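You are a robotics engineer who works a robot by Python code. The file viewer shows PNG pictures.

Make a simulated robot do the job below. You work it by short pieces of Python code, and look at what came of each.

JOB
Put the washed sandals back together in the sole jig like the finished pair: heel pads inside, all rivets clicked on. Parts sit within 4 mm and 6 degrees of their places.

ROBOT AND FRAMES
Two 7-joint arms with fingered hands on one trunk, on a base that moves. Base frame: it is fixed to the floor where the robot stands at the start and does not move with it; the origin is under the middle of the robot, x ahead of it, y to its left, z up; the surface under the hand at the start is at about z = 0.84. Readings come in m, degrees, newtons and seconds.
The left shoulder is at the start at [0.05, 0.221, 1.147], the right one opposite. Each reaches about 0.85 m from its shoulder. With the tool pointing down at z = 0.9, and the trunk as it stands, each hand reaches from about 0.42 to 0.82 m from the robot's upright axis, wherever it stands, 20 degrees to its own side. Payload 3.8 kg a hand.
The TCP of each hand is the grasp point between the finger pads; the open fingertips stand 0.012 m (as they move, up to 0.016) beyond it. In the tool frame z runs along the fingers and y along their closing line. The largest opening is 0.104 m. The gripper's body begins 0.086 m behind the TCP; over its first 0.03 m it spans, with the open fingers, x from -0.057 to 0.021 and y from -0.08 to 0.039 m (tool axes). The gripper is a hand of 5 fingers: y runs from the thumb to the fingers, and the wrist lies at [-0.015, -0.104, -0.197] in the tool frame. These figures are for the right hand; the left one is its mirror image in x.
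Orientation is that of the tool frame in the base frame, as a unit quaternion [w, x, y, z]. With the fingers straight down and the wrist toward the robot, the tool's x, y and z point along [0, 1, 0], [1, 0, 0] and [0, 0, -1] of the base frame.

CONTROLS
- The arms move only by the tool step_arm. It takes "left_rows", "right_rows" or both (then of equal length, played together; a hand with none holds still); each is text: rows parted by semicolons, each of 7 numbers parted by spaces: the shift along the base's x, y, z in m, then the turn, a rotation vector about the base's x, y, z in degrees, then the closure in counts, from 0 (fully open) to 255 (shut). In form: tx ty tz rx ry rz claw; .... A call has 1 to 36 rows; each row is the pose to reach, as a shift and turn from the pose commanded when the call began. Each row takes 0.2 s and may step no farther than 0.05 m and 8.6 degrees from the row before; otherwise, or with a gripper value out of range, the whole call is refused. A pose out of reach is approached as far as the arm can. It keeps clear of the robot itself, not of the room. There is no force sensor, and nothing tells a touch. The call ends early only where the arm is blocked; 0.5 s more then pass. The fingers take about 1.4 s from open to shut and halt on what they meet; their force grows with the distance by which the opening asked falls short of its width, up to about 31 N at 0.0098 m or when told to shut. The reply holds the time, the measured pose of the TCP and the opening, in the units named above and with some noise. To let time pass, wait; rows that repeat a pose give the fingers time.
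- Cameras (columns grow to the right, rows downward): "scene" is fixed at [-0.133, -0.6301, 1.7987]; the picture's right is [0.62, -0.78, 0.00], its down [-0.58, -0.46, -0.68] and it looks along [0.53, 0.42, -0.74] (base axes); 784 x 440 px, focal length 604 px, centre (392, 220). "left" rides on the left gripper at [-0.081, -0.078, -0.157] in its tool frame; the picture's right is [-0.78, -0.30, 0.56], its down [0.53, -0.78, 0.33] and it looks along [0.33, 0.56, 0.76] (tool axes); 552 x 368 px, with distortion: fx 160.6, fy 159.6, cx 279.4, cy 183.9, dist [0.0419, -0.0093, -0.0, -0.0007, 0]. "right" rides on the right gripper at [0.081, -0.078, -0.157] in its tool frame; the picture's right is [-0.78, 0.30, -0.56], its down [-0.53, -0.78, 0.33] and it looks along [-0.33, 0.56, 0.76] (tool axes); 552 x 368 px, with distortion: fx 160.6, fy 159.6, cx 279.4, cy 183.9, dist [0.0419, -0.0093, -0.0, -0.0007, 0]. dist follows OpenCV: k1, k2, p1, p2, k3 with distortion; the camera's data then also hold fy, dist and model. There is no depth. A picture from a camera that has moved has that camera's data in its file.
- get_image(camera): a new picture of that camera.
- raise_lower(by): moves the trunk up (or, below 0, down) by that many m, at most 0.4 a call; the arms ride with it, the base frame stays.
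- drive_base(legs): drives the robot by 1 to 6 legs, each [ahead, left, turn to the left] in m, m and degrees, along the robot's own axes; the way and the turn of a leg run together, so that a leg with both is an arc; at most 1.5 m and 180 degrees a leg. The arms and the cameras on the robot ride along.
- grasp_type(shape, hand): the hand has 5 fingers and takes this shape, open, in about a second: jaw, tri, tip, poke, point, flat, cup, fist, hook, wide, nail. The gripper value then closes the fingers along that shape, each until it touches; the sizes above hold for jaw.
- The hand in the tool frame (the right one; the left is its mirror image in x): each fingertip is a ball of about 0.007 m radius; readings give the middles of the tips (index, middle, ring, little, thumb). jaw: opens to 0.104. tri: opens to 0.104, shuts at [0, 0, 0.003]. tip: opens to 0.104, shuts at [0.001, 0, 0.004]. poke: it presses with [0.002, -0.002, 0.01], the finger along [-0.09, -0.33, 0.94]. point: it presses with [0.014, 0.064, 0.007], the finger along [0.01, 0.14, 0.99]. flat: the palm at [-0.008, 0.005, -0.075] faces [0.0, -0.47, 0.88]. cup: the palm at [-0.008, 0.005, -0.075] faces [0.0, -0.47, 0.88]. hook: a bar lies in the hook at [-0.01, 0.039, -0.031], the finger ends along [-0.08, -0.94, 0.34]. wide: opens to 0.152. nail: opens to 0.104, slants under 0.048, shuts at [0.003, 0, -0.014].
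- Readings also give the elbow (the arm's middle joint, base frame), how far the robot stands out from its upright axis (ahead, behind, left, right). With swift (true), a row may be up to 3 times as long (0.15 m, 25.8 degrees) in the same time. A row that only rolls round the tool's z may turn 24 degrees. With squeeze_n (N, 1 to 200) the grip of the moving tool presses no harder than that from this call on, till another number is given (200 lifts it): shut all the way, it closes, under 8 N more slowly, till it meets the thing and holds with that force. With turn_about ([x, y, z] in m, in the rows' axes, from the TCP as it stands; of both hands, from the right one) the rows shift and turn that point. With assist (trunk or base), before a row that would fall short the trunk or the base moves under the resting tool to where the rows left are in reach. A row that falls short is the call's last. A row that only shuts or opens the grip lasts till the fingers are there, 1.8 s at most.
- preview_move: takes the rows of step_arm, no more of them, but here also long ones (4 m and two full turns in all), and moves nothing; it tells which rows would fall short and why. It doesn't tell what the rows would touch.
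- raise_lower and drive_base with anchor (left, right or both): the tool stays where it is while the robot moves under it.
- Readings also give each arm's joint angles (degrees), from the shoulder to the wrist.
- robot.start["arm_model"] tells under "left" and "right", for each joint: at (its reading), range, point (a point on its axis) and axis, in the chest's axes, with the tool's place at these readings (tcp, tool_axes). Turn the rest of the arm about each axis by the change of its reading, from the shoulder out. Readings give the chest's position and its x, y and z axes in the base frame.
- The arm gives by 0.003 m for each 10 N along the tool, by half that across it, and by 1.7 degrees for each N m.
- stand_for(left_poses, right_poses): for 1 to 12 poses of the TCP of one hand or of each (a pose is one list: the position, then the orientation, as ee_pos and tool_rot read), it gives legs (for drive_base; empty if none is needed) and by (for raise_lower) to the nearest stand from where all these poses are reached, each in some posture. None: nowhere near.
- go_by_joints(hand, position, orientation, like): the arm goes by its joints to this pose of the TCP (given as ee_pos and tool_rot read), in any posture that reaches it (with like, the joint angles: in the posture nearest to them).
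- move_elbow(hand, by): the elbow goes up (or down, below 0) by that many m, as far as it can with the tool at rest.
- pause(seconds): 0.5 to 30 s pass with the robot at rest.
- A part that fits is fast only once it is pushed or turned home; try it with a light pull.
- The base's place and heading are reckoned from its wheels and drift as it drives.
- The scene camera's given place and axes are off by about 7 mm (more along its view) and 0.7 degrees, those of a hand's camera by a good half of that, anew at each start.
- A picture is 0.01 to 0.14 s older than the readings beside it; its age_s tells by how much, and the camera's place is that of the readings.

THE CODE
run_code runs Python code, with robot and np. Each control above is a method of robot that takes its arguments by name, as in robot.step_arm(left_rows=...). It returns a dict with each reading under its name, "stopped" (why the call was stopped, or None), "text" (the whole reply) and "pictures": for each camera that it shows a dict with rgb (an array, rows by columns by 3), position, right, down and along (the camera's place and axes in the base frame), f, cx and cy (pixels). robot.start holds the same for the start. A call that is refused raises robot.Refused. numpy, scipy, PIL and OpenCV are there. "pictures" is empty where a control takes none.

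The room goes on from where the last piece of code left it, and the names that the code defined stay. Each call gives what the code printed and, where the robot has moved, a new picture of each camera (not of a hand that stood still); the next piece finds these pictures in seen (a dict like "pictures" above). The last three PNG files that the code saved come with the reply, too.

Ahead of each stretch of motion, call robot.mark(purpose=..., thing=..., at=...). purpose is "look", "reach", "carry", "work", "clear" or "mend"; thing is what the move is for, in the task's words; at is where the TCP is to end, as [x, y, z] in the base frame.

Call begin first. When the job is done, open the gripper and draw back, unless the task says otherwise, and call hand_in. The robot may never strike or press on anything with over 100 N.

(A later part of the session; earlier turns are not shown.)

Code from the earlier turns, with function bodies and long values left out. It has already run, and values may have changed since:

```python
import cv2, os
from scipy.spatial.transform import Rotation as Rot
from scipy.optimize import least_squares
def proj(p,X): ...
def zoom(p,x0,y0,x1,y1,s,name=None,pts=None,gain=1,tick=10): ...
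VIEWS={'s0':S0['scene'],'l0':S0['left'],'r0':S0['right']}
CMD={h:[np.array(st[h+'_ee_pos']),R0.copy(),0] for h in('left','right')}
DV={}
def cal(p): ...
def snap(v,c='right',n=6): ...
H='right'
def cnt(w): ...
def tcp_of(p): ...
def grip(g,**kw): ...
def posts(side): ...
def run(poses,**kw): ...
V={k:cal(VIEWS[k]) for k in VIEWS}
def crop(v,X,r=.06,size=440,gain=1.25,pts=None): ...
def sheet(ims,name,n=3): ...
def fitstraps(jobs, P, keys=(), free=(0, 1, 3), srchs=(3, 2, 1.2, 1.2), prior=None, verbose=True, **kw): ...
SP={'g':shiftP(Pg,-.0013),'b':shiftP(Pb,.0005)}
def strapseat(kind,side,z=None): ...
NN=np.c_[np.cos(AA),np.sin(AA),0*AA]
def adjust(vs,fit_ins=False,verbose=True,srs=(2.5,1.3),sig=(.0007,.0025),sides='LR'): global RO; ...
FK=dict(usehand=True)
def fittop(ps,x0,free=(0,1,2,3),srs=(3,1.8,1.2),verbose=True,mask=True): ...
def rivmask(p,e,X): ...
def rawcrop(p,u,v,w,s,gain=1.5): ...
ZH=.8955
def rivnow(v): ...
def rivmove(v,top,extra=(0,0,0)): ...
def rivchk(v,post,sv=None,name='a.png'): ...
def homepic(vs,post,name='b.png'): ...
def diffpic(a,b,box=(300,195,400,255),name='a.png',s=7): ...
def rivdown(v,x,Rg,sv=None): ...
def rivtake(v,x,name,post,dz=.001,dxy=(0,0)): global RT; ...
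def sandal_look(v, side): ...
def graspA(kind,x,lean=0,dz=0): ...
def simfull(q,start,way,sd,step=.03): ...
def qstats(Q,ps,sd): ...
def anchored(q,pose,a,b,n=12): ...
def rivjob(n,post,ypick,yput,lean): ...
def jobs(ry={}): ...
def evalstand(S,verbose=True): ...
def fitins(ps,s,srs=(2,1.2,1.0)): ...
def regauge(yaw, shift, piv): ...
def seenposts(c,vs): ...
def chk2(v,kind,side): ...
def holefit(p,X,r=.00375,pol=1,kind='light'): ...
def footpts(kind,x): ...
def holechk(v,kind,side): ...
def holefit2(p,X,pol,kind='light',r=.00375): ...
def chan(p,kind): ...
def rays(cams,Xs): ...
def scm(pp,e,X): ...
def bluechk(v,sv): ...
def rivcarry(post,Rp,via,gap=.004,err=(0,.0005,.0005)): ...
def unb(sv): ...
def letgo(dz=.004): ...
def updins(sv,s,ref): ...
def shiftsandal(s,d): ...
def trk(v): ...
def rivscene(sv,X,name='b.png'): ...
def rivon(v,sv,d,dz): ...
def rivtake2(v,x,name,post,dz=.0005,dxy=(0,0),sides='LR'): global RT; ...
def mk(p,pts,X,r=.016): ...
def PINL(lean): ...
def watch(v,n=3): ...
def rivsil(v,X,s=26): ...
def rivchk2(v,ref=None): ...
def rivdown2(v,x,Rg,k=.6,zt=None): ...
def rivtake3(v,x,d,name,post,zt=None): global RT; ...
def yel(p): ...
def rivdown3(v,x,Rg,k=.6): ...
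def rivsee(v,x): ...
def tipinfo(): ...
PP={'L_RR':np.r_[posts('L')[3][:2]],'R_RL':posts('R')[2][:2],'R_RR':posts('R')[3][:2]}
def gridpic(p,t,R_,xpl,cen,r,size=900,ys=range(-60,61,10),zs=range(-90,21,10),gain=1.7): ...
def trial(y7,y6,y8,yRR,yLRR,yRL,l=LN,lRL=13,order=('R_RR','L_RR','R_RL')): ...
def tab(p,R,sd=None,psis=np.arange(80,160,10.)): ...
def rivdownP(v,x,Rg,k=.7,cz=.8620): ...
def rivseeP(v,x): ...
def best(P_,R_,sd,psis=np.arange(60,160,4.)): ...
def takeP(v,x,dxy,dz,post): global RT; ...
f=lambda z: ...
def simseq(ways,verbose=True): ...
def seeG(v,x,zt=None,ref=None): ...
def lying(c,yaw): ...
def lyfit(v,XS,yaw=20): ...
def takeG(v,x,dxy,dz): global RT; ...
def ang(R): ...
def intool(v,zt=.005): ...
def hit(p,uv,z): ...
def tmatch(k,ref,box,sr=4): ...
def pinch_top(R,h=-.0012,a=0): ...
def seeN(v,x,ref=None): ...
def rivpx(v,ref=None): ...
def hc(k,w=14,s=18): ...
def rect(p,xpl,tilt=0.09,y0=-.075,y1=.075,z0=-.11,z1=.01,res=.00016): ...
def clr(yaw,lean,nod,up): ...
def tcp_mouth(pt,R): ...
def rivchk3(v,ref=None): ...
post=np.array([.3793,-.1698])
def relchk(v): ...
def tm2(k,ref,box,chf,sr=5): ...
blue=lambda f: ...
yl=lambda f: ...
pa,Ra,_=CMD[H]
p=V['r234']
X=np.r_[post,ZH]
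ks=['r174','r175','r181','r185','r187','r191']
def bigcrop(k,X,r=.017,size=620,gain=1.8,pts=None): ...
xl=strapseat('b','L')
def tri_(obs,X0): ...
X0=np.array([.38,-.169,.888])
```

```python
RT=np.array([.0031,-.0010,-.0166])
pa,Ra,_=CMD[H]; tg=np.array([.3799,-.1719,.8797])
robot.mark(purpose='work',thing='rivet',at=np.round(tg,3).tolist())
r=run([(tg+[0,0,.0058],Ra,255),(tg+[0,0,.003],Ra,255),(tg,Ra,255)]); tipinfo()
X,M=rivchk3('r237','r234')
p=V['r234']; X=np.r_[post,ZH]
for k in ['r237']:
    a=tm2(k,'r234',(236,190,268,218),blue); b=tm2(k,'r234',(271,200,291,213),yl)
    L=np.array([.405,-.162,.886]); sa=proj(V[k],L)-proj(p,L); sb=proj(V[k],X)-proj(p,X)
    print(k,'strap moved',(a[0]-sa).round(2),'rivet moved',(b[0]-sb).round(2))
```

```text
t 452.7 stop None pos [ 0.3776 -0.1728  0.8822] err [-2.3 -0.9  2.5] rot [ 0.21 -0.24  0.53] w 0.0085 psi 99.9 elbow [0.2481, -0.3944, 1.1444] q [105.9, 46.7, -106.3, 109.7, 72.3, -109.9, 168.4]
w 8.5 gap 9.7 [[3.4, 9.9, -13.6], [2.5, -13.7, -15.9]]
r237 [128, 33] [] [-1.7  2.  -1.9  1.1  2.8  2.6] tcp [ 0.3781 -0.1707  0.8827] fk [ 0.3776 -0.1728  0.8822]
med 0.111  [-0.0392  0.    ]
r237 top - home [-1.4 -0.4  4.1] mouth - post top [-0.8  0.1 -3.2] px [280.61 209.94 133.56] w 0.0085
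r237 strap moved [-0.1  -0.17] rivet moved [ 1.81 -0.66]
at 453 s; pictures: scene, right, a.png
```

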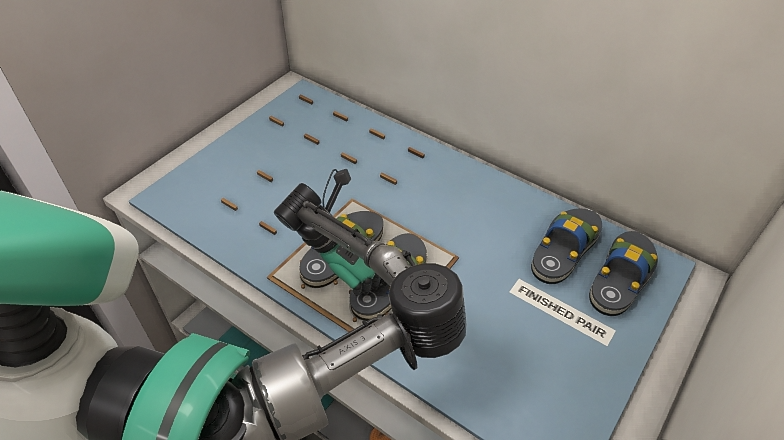

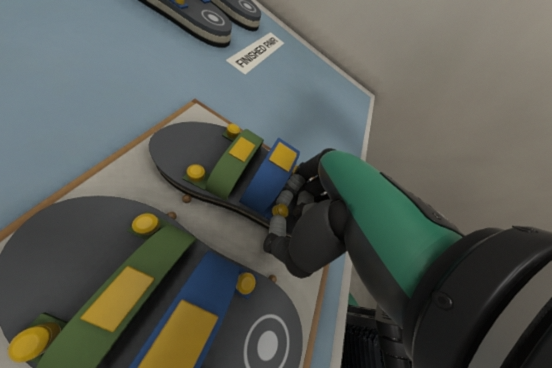

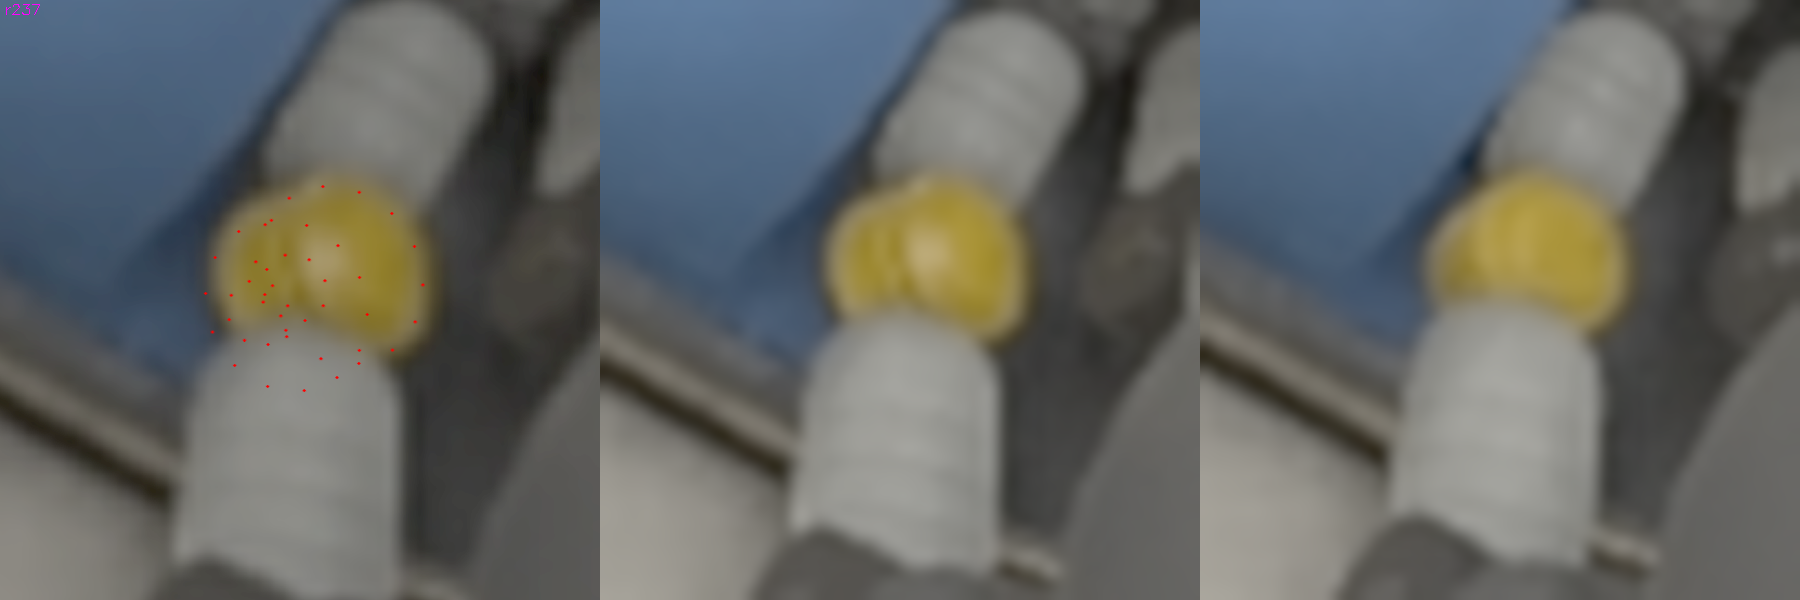

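```python
snap('r238',n=24); DV.pop('r238',None); adjust(['r238'],verbose=False,srs=(3,1.5,1.2))
def hc2(k,w=12,s=26,pts=None):
    f=V[k]['f32'][211-w:211+w,280-w:280+w]; f=f/np.percentile(f[...,0],98)
    a=cv2.resize(f.astype(np.float32),None,fx=s,fy=s,interpolation=cv2.INTER_LANCZOS4); a=np.clip((a-.2)/.85,0,1)*255
    a=a.astype(np.uint8).copy(); cv2.putText(a,k,(4,16),0,.6,(255,0,255),1)
    if pts is not None:
        for u in pts: cv2.circle(a,(int((u[0]-280+w+.5)*s),int((u[1]-211+w+.5)*s)),2,(255,0,0),-1)
    return a
def rivmodel(k,c_tool,tilt):
    p=V[k]; t,Rr=tcp_of(p); c=t+Rr@np.array(c_tool); Ry=Rot.from_rotvec(Rr[:,1]*np.radians(tilt)).as_matrix()
    up=Ry@np.array([0,0,1.]); N=NN@Ry.T
    return np.vstack([c+up*.0035+N*.007,c-up*.0045+N*.0067]),up
ims=[]
for k in ['r232','r233','r234','r235','r236','r238']: ims.append(hc2(k))
sheet(ims,'a.png',3)
ims=[]
for tl in (0,10,20,-10):
    P_,up=rivmodel('r238',[.0022,-.001,-.0122],tl); print(tl,up.round(2)); ims.append(hc2('r238',s=20,pts=proj(V['r238'],P_)))
sheet(ims,'b.png',4)
```

```text
0 [0. 0. 1.]
10 [-0.17 -0.02  0.98]
20 [-0.34 -0.04  0.94]
-10 [0.17 0.02 0.98]
at 453 s; pictures: a.png, b.png
```

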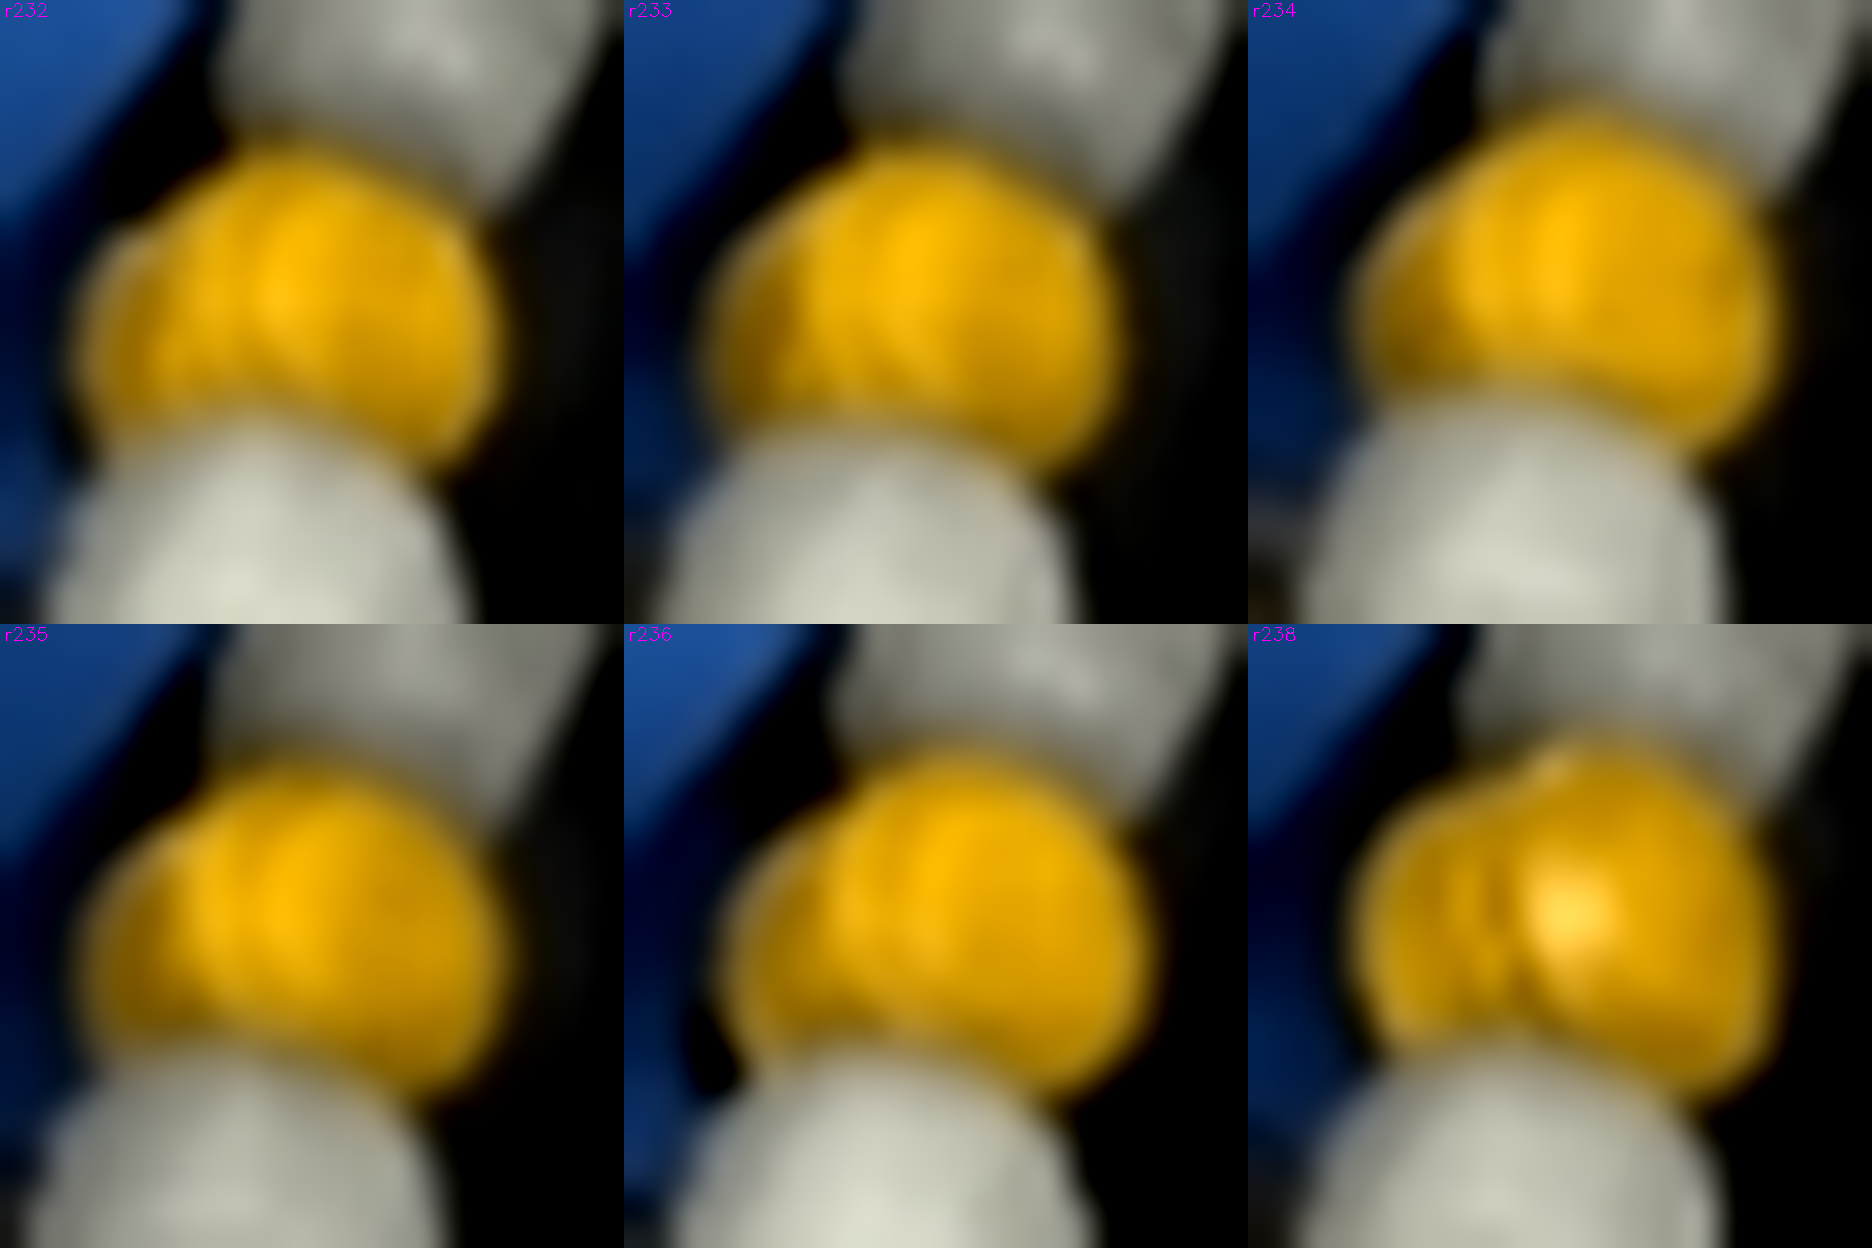

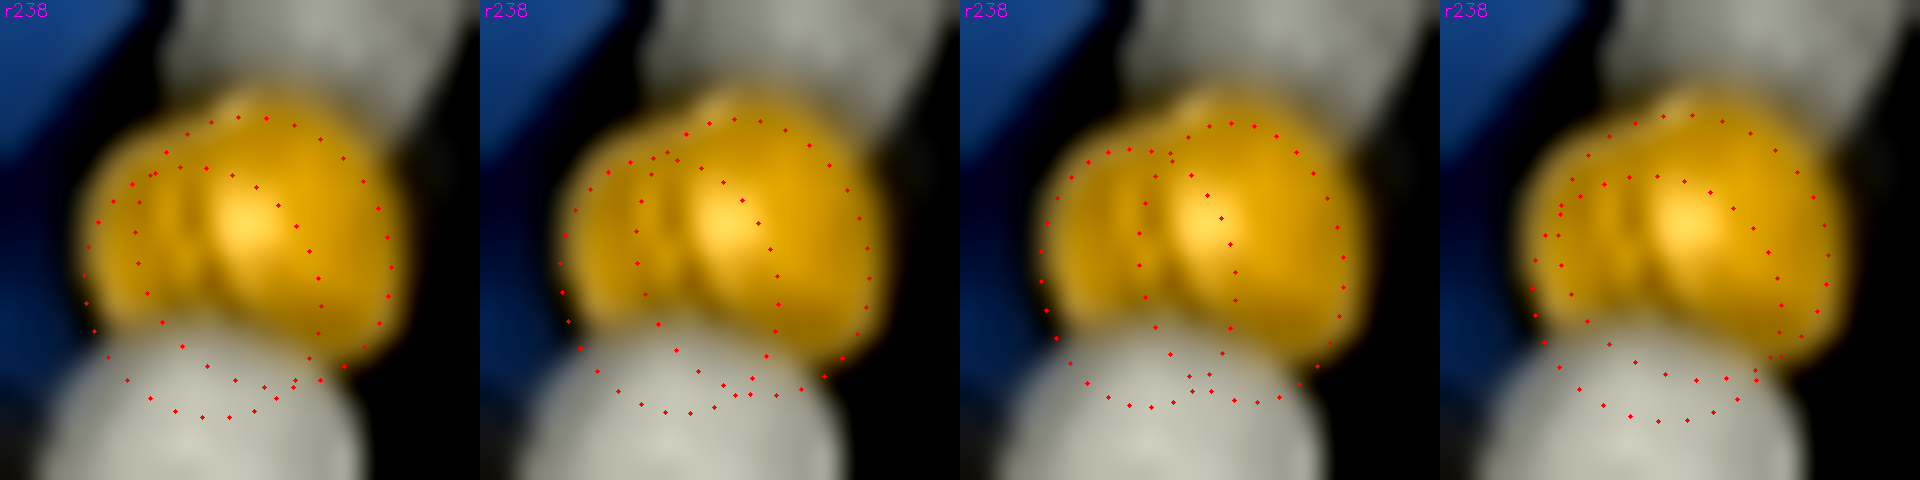

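```python
pa,Ra,_=CMD[H]
r=run([(pa+[.0017,0,0],Ra,255)]); tipinfo()
X,M=rivchk3('r239','r237')
p=V['r234']; X=np.r_[post,ZH]
for k in ['r239']:
    a=tm2(k,'r234',(236,190,268,218),blue); b=tm2(k,'r234',(271,200,291,213),yl)
    L=np.array([.405,-.162,.886]); sa=proj(V[k],L)-proj(p,L); sb=proj(V[k],X)-proj(p,X)
    print(k,'strap moved',(a[0]-sa).round(2),'rivet moved',(b[0]-sb).round(2))
sheet([hc2(k,s=22) for k in ['r234','r238','r239']],'b.png',3)
```

```text
t 453.4 stop None pos [ 0.3787 -0.1729  0.8828] err [-2.9 -1.   3.1] rot [ 0.2  -0.25  0.65] w 0.0086 psi 100.0 elbow [0.2481, -0.3944, 1.1444] q [105.8, 46.6, -106.4, 109.4, 72.2, -109.7, 168.1]
w 8.6 gap 9.1 [[3.9, 9.3, -13.9], [2.5, -13.7, -15.9]]
r239 [126, 33] [] [-1.8  0.7 -1.7  1.4  3.6  4.6] tcp [ 0.3796 -0.1706  0.8817] fk [ 0.3787 -0.1729  0.8828]
med 0.109  [-0.0392  0.    ]
r239 top - home [ 0.1 -0.3  3.1] mouth - post top [ 0.6  0.2 -4.1] px [281.02 210.04 133.2 ] w 0.0086
r239 strap moved [ 0.07 -0.06] rivet moved [ 0.64 -0.72]
at 453 s; pictures: scene, a.png, b.png
```

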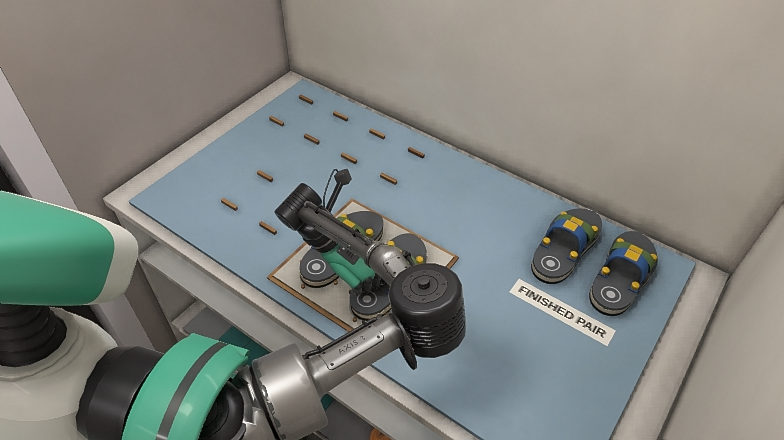

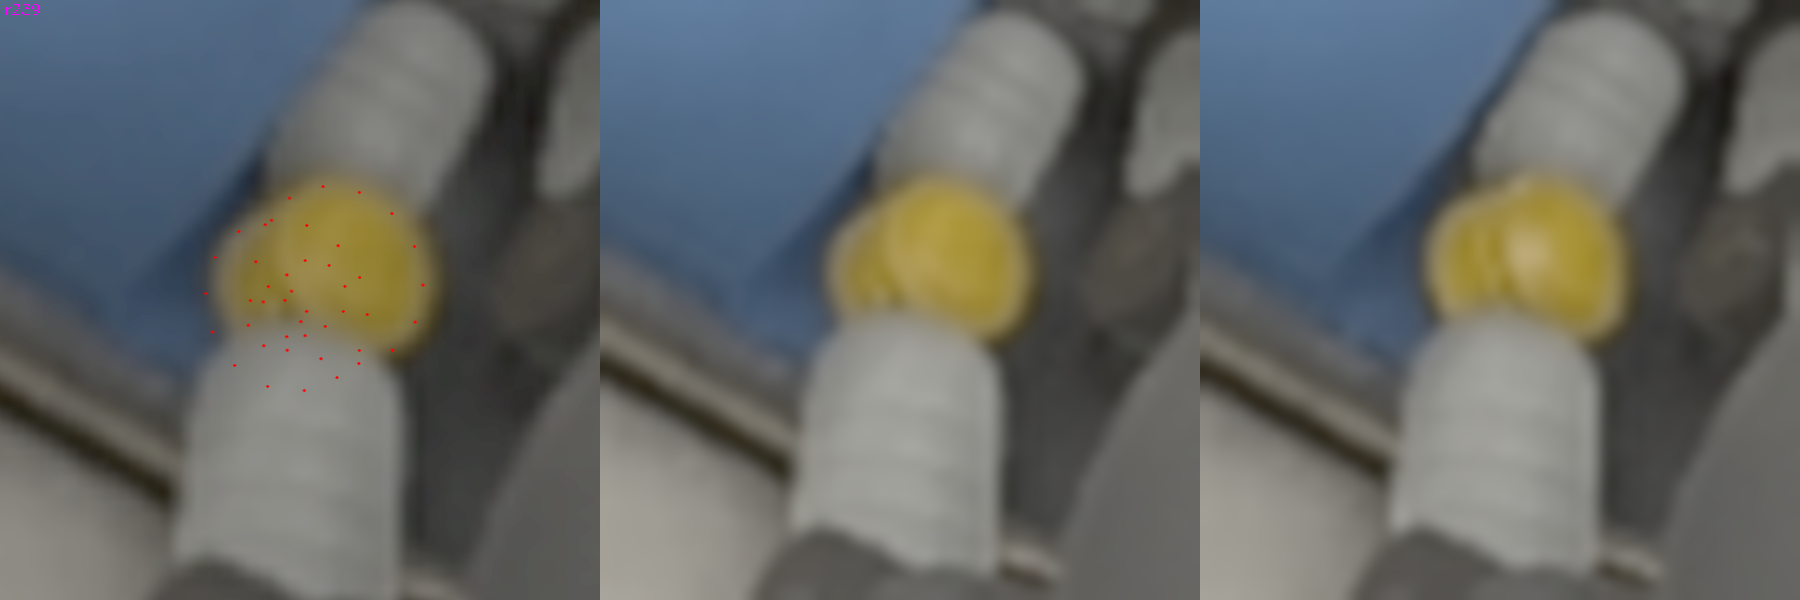

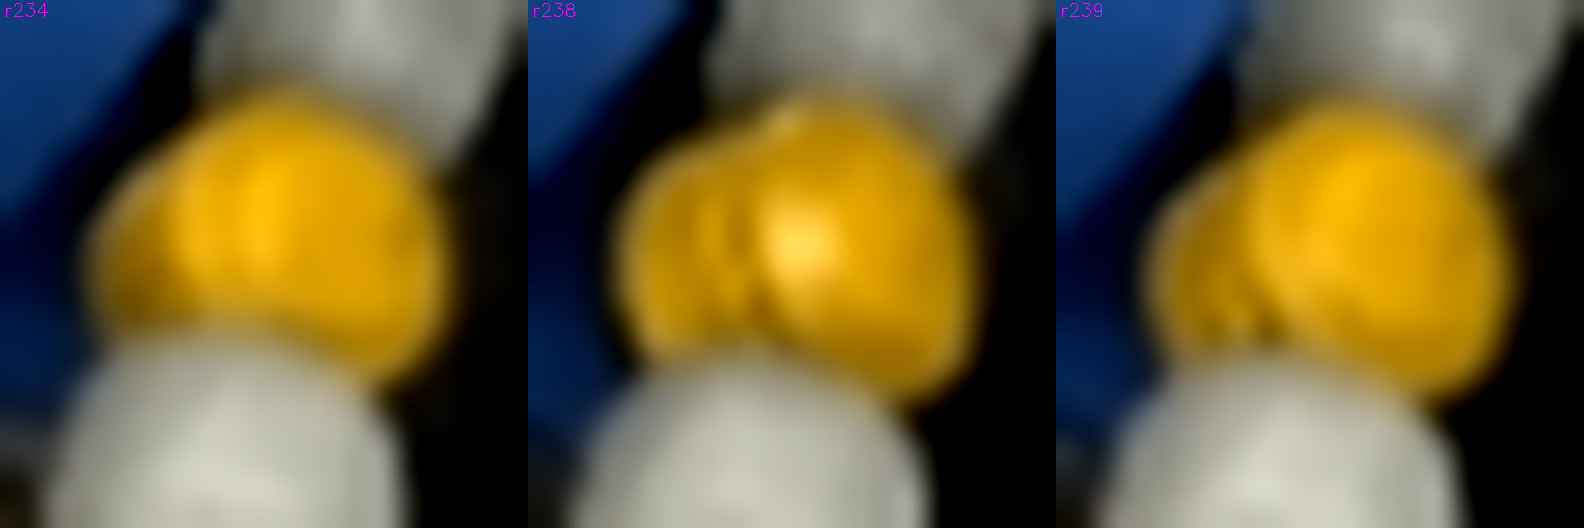

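```python
pa,Ra,_=CMD[H]; go_=cnt(.022)
r=run([(pa+[-.0003,0,.001],Ra,255),(pa+[-.0003,0,.001],Ra,go_),(pa+[-.0003,0,.001],Ra,go_)],squeeze_n=5); tipinfo()
def seat(k):
    p=V['r234']; X=np.r_[post,ZH]
    xr=fittop([V[k]],np.r_[.3792,-.1700,.8985,.007],free=(0,1),mask=rivmask)
    sheet([crop(V[k],np.r_[post,.893],r=.022,size=600,gain=1.8,pts=proj(V[k],np.vstack([np.r_[.3795,-.1702,.897]+NN*.007,np.r_[.3795,-.1702,.888]+NN*.007]))[::2]),rawcrop(V[k],278,214,25,12,1.8)],'a.png',2); return xr
snap('r240',n=12); DV.pop('r240',None); adjust(['r240'],srs=(3,1.5,1.2)); xr=seat('r240')
```

```text
t 455.3 stop None pos [ 0.3798 -0.172   0.8824] err [-1.5 -0.1  1.7] rot [ 0.32 -0.24  0.54] w 0.0227 psi 99.9 elbow [0.2481, -0.3944, 1.1444] q [105.8, 46.6, -106.3, 109.4, 72.3, -109.8, 168.2]
w 22.7 gap 22.8 [[3.6, 17.6, -13.7], [2.3, -19.2, -14.9]]
r240 [129, 33] [] [-1.4  1.  -1.   2.2  6.   4.7] tcp [ 0.3797 -0.1708  0.8826] fk [ 0.3798 -0.172   0.8824]
med 0.103  [-0.0392  0.    ]
top [ 0.3795 -0.1697  0.8985  0.007 ] [27] med 0.06
at 455 s; pictures: scene, right, a.png
```

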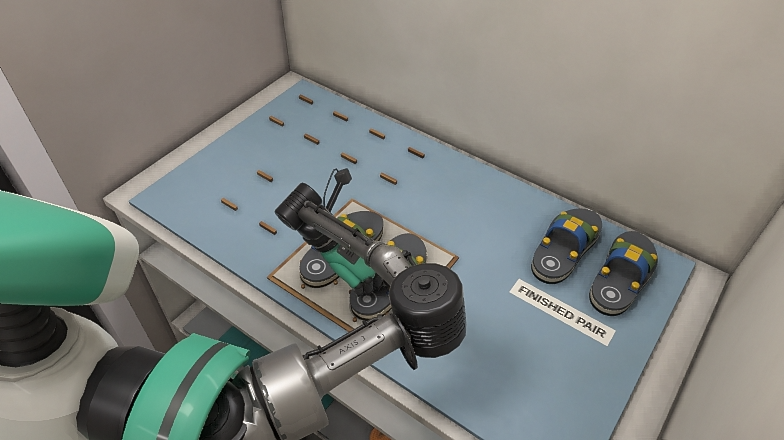

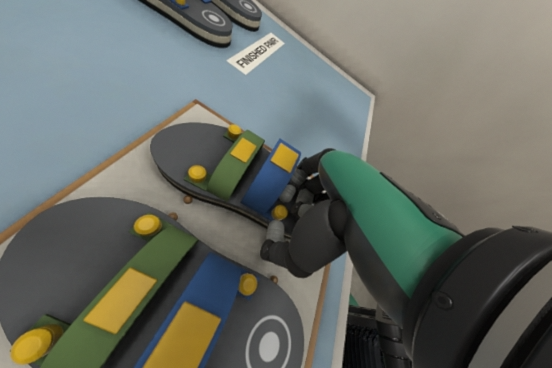

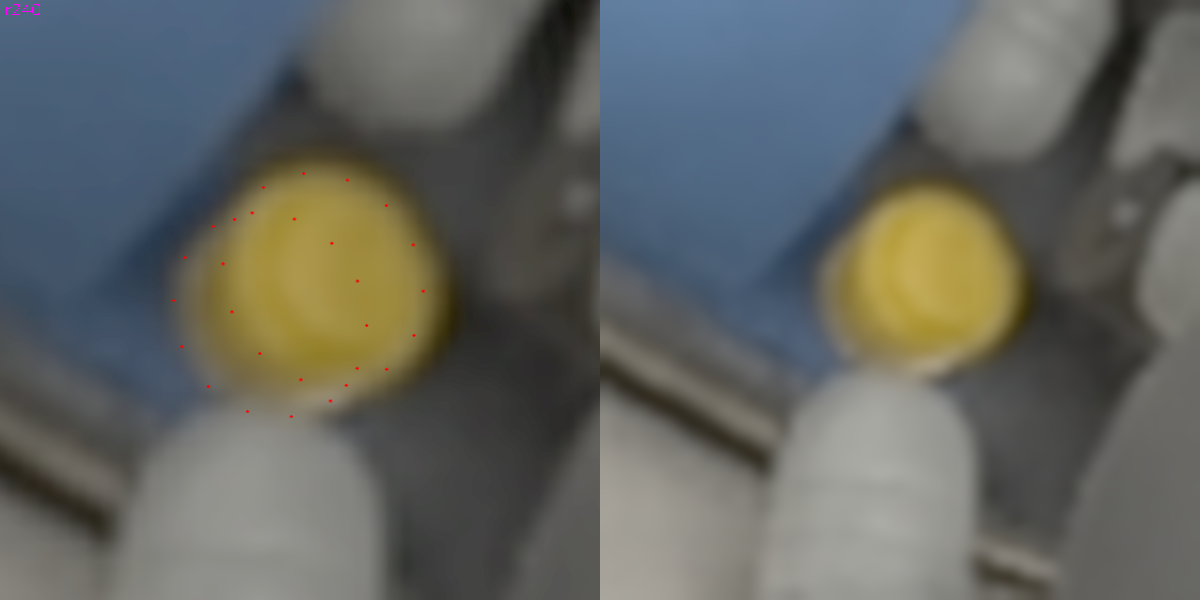

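```python
pa,Ra,_=CMD[H]; up=np.array([pa[0]-.0014,pa[1]+.0004,.8948])
r=run([(up-[0,0,.007],Ra,go_),(up,Ra,go_),(up,Ra,255)],squeeze_n=8); tipinfo()
snap('r241',n=12); DV.pop('r241',None); adjust(['r241'],srs=(3,1.5,1.2)); p=V['r241']; t,Rr=tcp_of(p)
T=t+p['tips'][[0,4]]@Rr.T; print('tips',T.round(4).tolist(),'mid - rivet',((T.mean(0)-[.3795,-.170,.898])*1e3).round(1))
sheet([crop(p,np.r_[post,.898],r=.026,size=600,gain=1.8,pts=proj(p,np.vstack([np.r_[.3795,-.1698,.898]+NN*.007,np.r_[.3795,-.1698,.889]+NN*.007]))[::2]),rawcrop(p,278,214,25,12,1.8)],'a.png',2)
```

```text
t 457.7 stop None pos [ 0.3776 -0.172   0.8963] err [-2.3 -0.5  1.5] rot [ 0.32 -0.24  0.54] w 0.0 psi 99.4 elbow [0.2433, -0.3983, 1.1521] q [106.9, 47.0, -105.1, 110.1, 73.3, -111.4, 167.7]
w 0.0 gap -2.1 [[4.1, 4.5, -13.4], [1.3, -7.1, -13.6]]
r241 [148, 33] ['pL_RR'] [-2.2 -0.2 -1.5  1.3  4.7  4.7] tcp [ 0.3782 -0.1707  0.8969] fk [ 0.3776 -0.172   0.8963]
med 0.116  [-0.0392  0.    ]
tips [[0.3802, -0.1753, 0.9107], [0.376, -0.1642, 0.9107]] mid - rivet [-1.4  0.2 12.7]
at 458 s; pictures: scene, right, a.png
```

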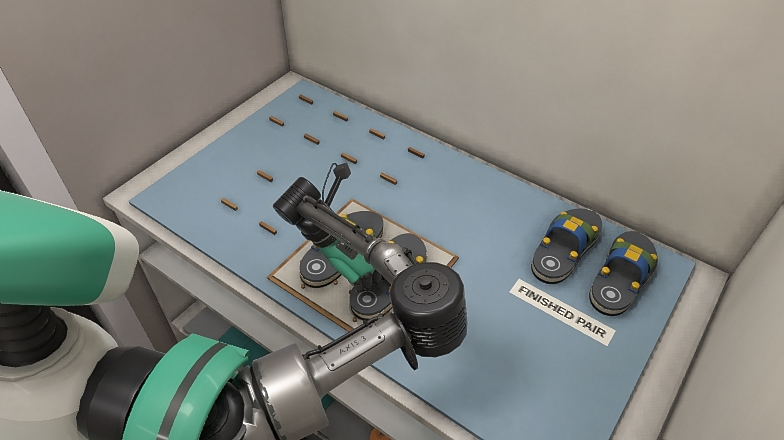

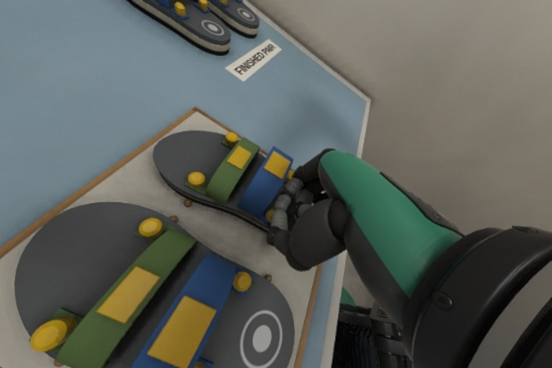

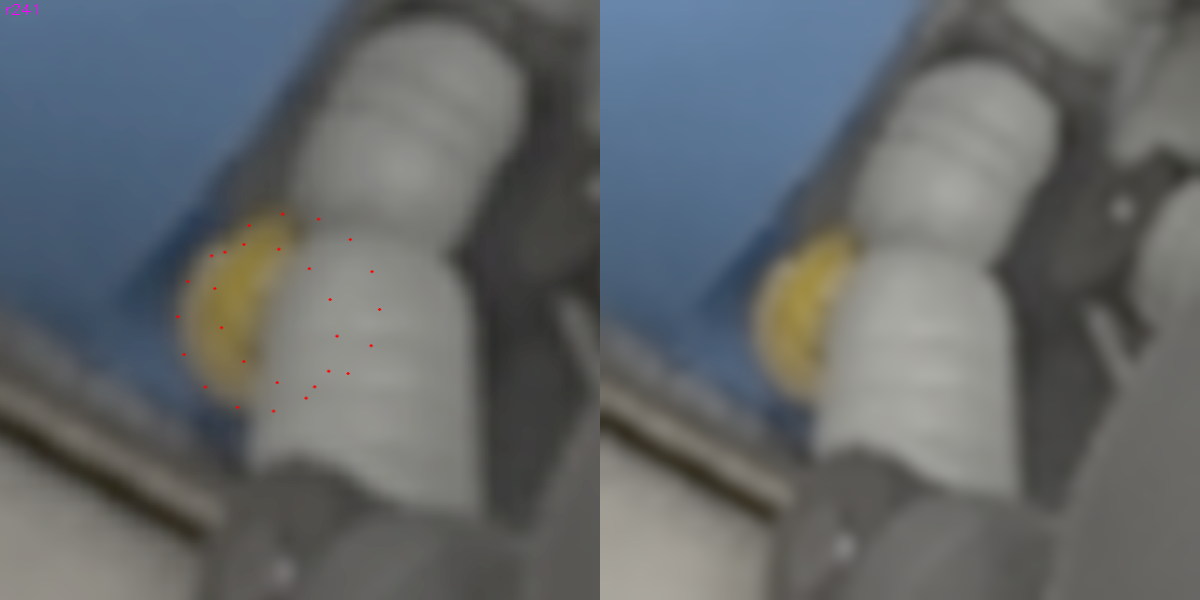

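```python
pa,Ra,_=CMD[H]; c=pa+[.0013,-.0003,0]
robot.mark(purpose='work',thing='rivet',at=np.round(c-[0,0,.006],3).tolist())
r=run([(c-[0,0,z],Ra,255) for z in(.002,.005,.009,.0125,.0125)]); tipinfo()
snap('r242',n=12); DV.pop('r242',None); adjust(['r242'],srs=(3,1.5,1.2)); p=V['r242']; t,Rr=tcp_of(p)
T=t+p['tips'][[0,4]]@Rr.T; print('tips',T.round(4).tolist(),'mid - rivet',((T.mean(0)-[.3795,-.170,.898])*1e3).round(1))
sheet([crop(p,np.r_[post,.898],r=.026,size=600,gain=1.8,pts=proj(p,np.vstack([np.r_[.3795,-.1698,.898]+NN*.007,np.r_[.3795,-.1698,.889]+NN*.007]))[::2]),rawcrop(p,278,214,25,12,1.8)],'a.png',2)
```

```text
t 459.1 stop None pos [ 0.3801 -0.1731  0.8913] err [-1.1 -1.3  9. ] rot [ 0.34 -0.46  0.54] w 0.0 psi 100.2 elbow [0.247, -0.3962, 1.1499] q [107.1, 46.7, -106.4, 109.7, 73.0, -110.1, 168.1]
w 0.0 gap -4.3 [[4.0, 2.9, -15.5], [3.9, -6.8, -16.0]]
r242 [143, 33] [] [-2.2  0.1 -1.   2.5  4.1  4.9] tcp [ 0.3789 -0.1704  0.8924] fk [ 0.3801 -0.1731  0.8913]
med 0.112  [-0.0392  0.    ]
tips [[0.3802, -0.1736, 0.9083], [0.3788, -0.164, 0.909]] mid - rivet [ 0.   1.2 10.7]
at 459 s; pictures: scene, right, a.png
```

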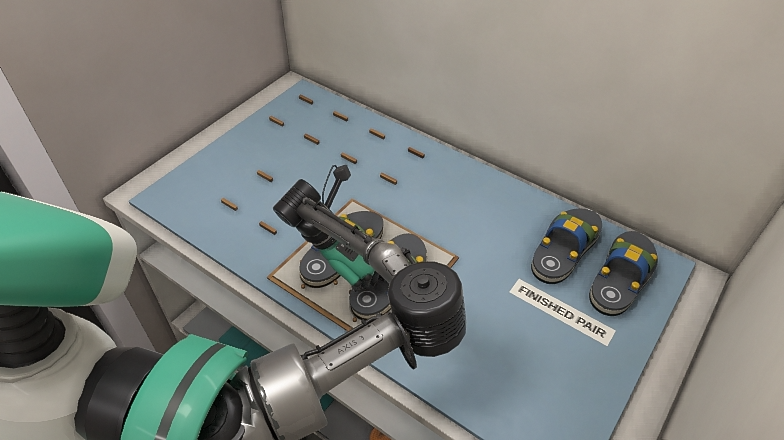

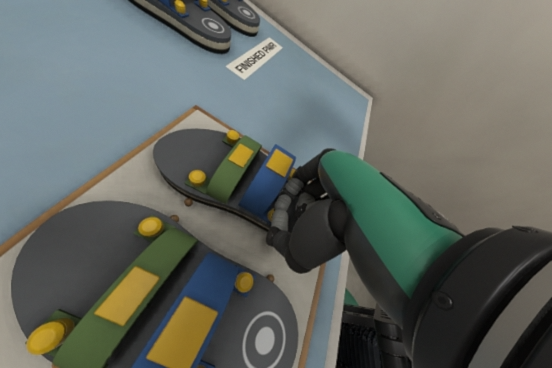

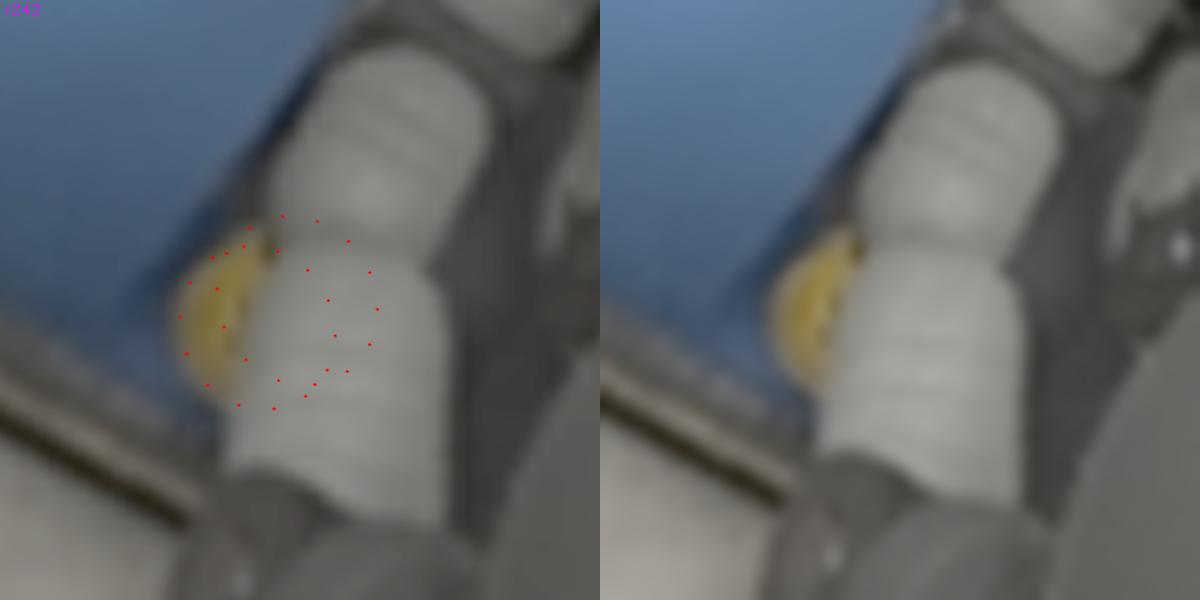

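```python
pa,Ra,_=CMD[H]; up=np.array([pa[0]-.0002,pa[1]-.0002,.8935])
r=run([(up-[0,0,.005],Ra,255),(up,Ra,255),(up,Ra,go_)],squeeze_n=5); tipinfo()
if r['right_grip_width']<.02: grip(go_); tipinfo()
r=run([(up-[0,0,.006],Ra,go_),(up-[0,0,.0118],Ra,go_)]); tipinfo()
snap('r243',n=12); DV.pop('r243',None); adjust(['r243'],srs=(3,1.5,1.2)); xr=seat('r243')
p=V['r240']; X=np.r_[post,ZH]; k='r243'
a=tm2(k,'r240',(236,190,268,218),blue); b=tm2(k,'r240',(270,201,291,219),yl)
L=np.array([.405,-.162,.886]); sa=proj(V[k],L)-proj(p,L); sb=proj(V[k],X)-proj(p,X)
print(k,'strap moved',(a[0]-sa).round(2),'rivet moved',(b[0]-sb).round(2),'(1 mm down = -0.39, +0.27)')
t,Rr=tcp_of(V[k]); print('rivet in tool',((np.r_[.3795,-.170,.897]-t)@Rr*1e3).round(1))
```

```text
t 460.5 stop None pos [ 0.379  -0.1726  0.8948] err [-2.  -0.6  1.3] rot [ 0.21 -0.24  0.53] w 0.0216 psi 100.0 elbow [0.2432, -0.3992, 1.1519] q [107.3, 46.9, -106.1, 109.8, 73.4, -110.6, 167.8]
w 21.6 gap 24.3 [[2.7, 18.8, -13.7], [2.3, -19.5, -14.3]]
t 461.3 stop None pos [ 0.3797 -0.1735  0.8843] err [-1.3 -1.5  2.6] rot [ 0.21 -0.24  0.53] w 0.0216 psi 100.0 elbow [0.2462, -0.3956, 1.1499] q [106.1, 46.6, -106.5, 109.4, 72.4, -109.7, 168.2]
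w 21.6 gap 24.3 [[2.7, 18.8, -13.7], [2.3, -19.5, -14.3]]
r243 [122, 33] [] [-1.6  0.7 -1.9  2.   6.3  2.6] tcp [ 0.3798 -0.1711  0.8839] fk [ 0.3797 -0.1735  0.8843]
med 0.131  [-0.0392  0.    ]
top [ 0.3799 -0.169   0.8985  0.007 ] [27] med 0.09
r243 strap moved [-0.05 -0.12] rivet moved [-0.77  0.36] (1 mm down = -0.39, +0.27)
rivet in tool [  2.3  -1.4 -12.9]
at 461 s; pictures: scene, right, a.png
```

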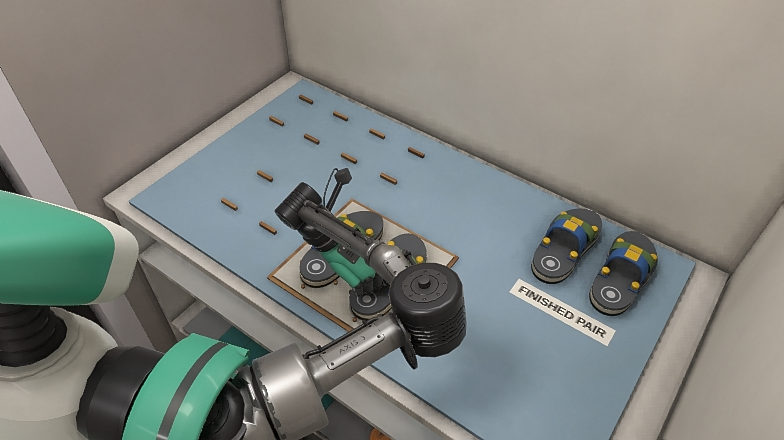

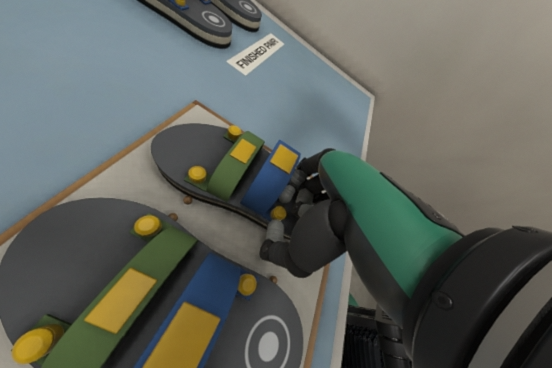

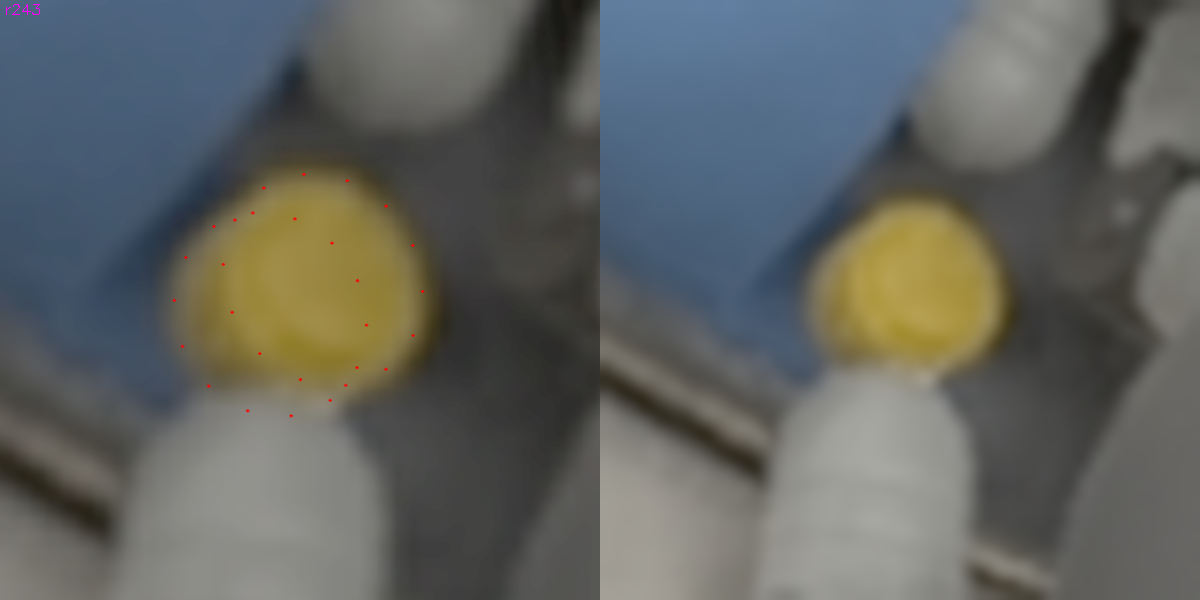

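```python
pa,Ra,_=CMD[H]; lo=pa+[-.0003,.0002,-.002]
r=run([(lo,Ra,go_),(lo,Ra,255)],squeeze_n=5); tipinfo()
snap('r244',n=12); DV.pop('r244',None); adjust(['r244'],verbose=False,srs=(3,1.5,1.2))
snap('s144','scene',n=10); V['s144']=cal(VIEWS['s144'])
r=run([(lo+[0,.0003,.004],Ra,255),(lo+[0,.0005,.0078],Ra,255)]); tipinfo()
snap('r245',n=12); DV.pop('r245',None); adjust(['r245'],verbose=False,srs=(3,1.5,1.2),sides='L')
snap('s145','scene',n=10); V['s145']=cal(VIEWS['s145'])
diffpic('s144','s145',(335,225,445,330),'b.png')
p=V['r244']; X=np.r_[post,ZH]; k='r245'
a=tm2(k,'r244',(236,190,268,218),blue); b=tm2(k,'r244',(271,200,291,213),yl)
L=np.array([.405,-.162,.886]); sa=proj(V[k],L)-proj(p,L); sb=proj(V[k],X)-proj(p,X)
print(k,'strap moved',(a[0]-sa).round(2),'rivet moved',(b[0]-sb).round(2), 'hand rose',((tcp_of(V[k])[0]-tcp_of(p)[0])*1e3).round(1))
sheet([zoom(V[v],175,130,315,245,6,None,gain=1.8) for v in ['r244','r245']],'c.png',2)
```

```text
t 463.0 stop None pos [ 0.3787 -0.1718  0.8815] err [-2.  -0.   1.8] rot [ 0.21 -0.24  0.53] w 0.0114 psi 100.0 elbow [0.2476, -0.3954, 1.1455] q [105.8, 46.4, -106.5, 109.4, 72.4, -109.6, 168.5]
w 11.4 gap 13.6 [[2.8, 12.8, -13.2], [3.3, -14.7, -14.8]]
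t 463.8 stop None pos [ 0.3791 -0.172   0.8886] err [-1.6 -0.7  1.1] rot [ 0.2  -0.13  0.54] w 0.011 psi 99.8 elbow [0.244, -0.3959, 1.1511] q [106.4, 46.6, -105.9, 109.6, 72.9, -110.4, 168.1]
w 11.0 gap 14.2 [[2.5, 13.5, -13.7], [3.3, -14.7, -14.8]]
r245 strap moved [ 0.93 -2.18] rivet moved [ 2.19 -2.59] hand rose [ 0.1 -0.5  7. ]
at 464 s; pictures: scene, right, b.png, c.png
```

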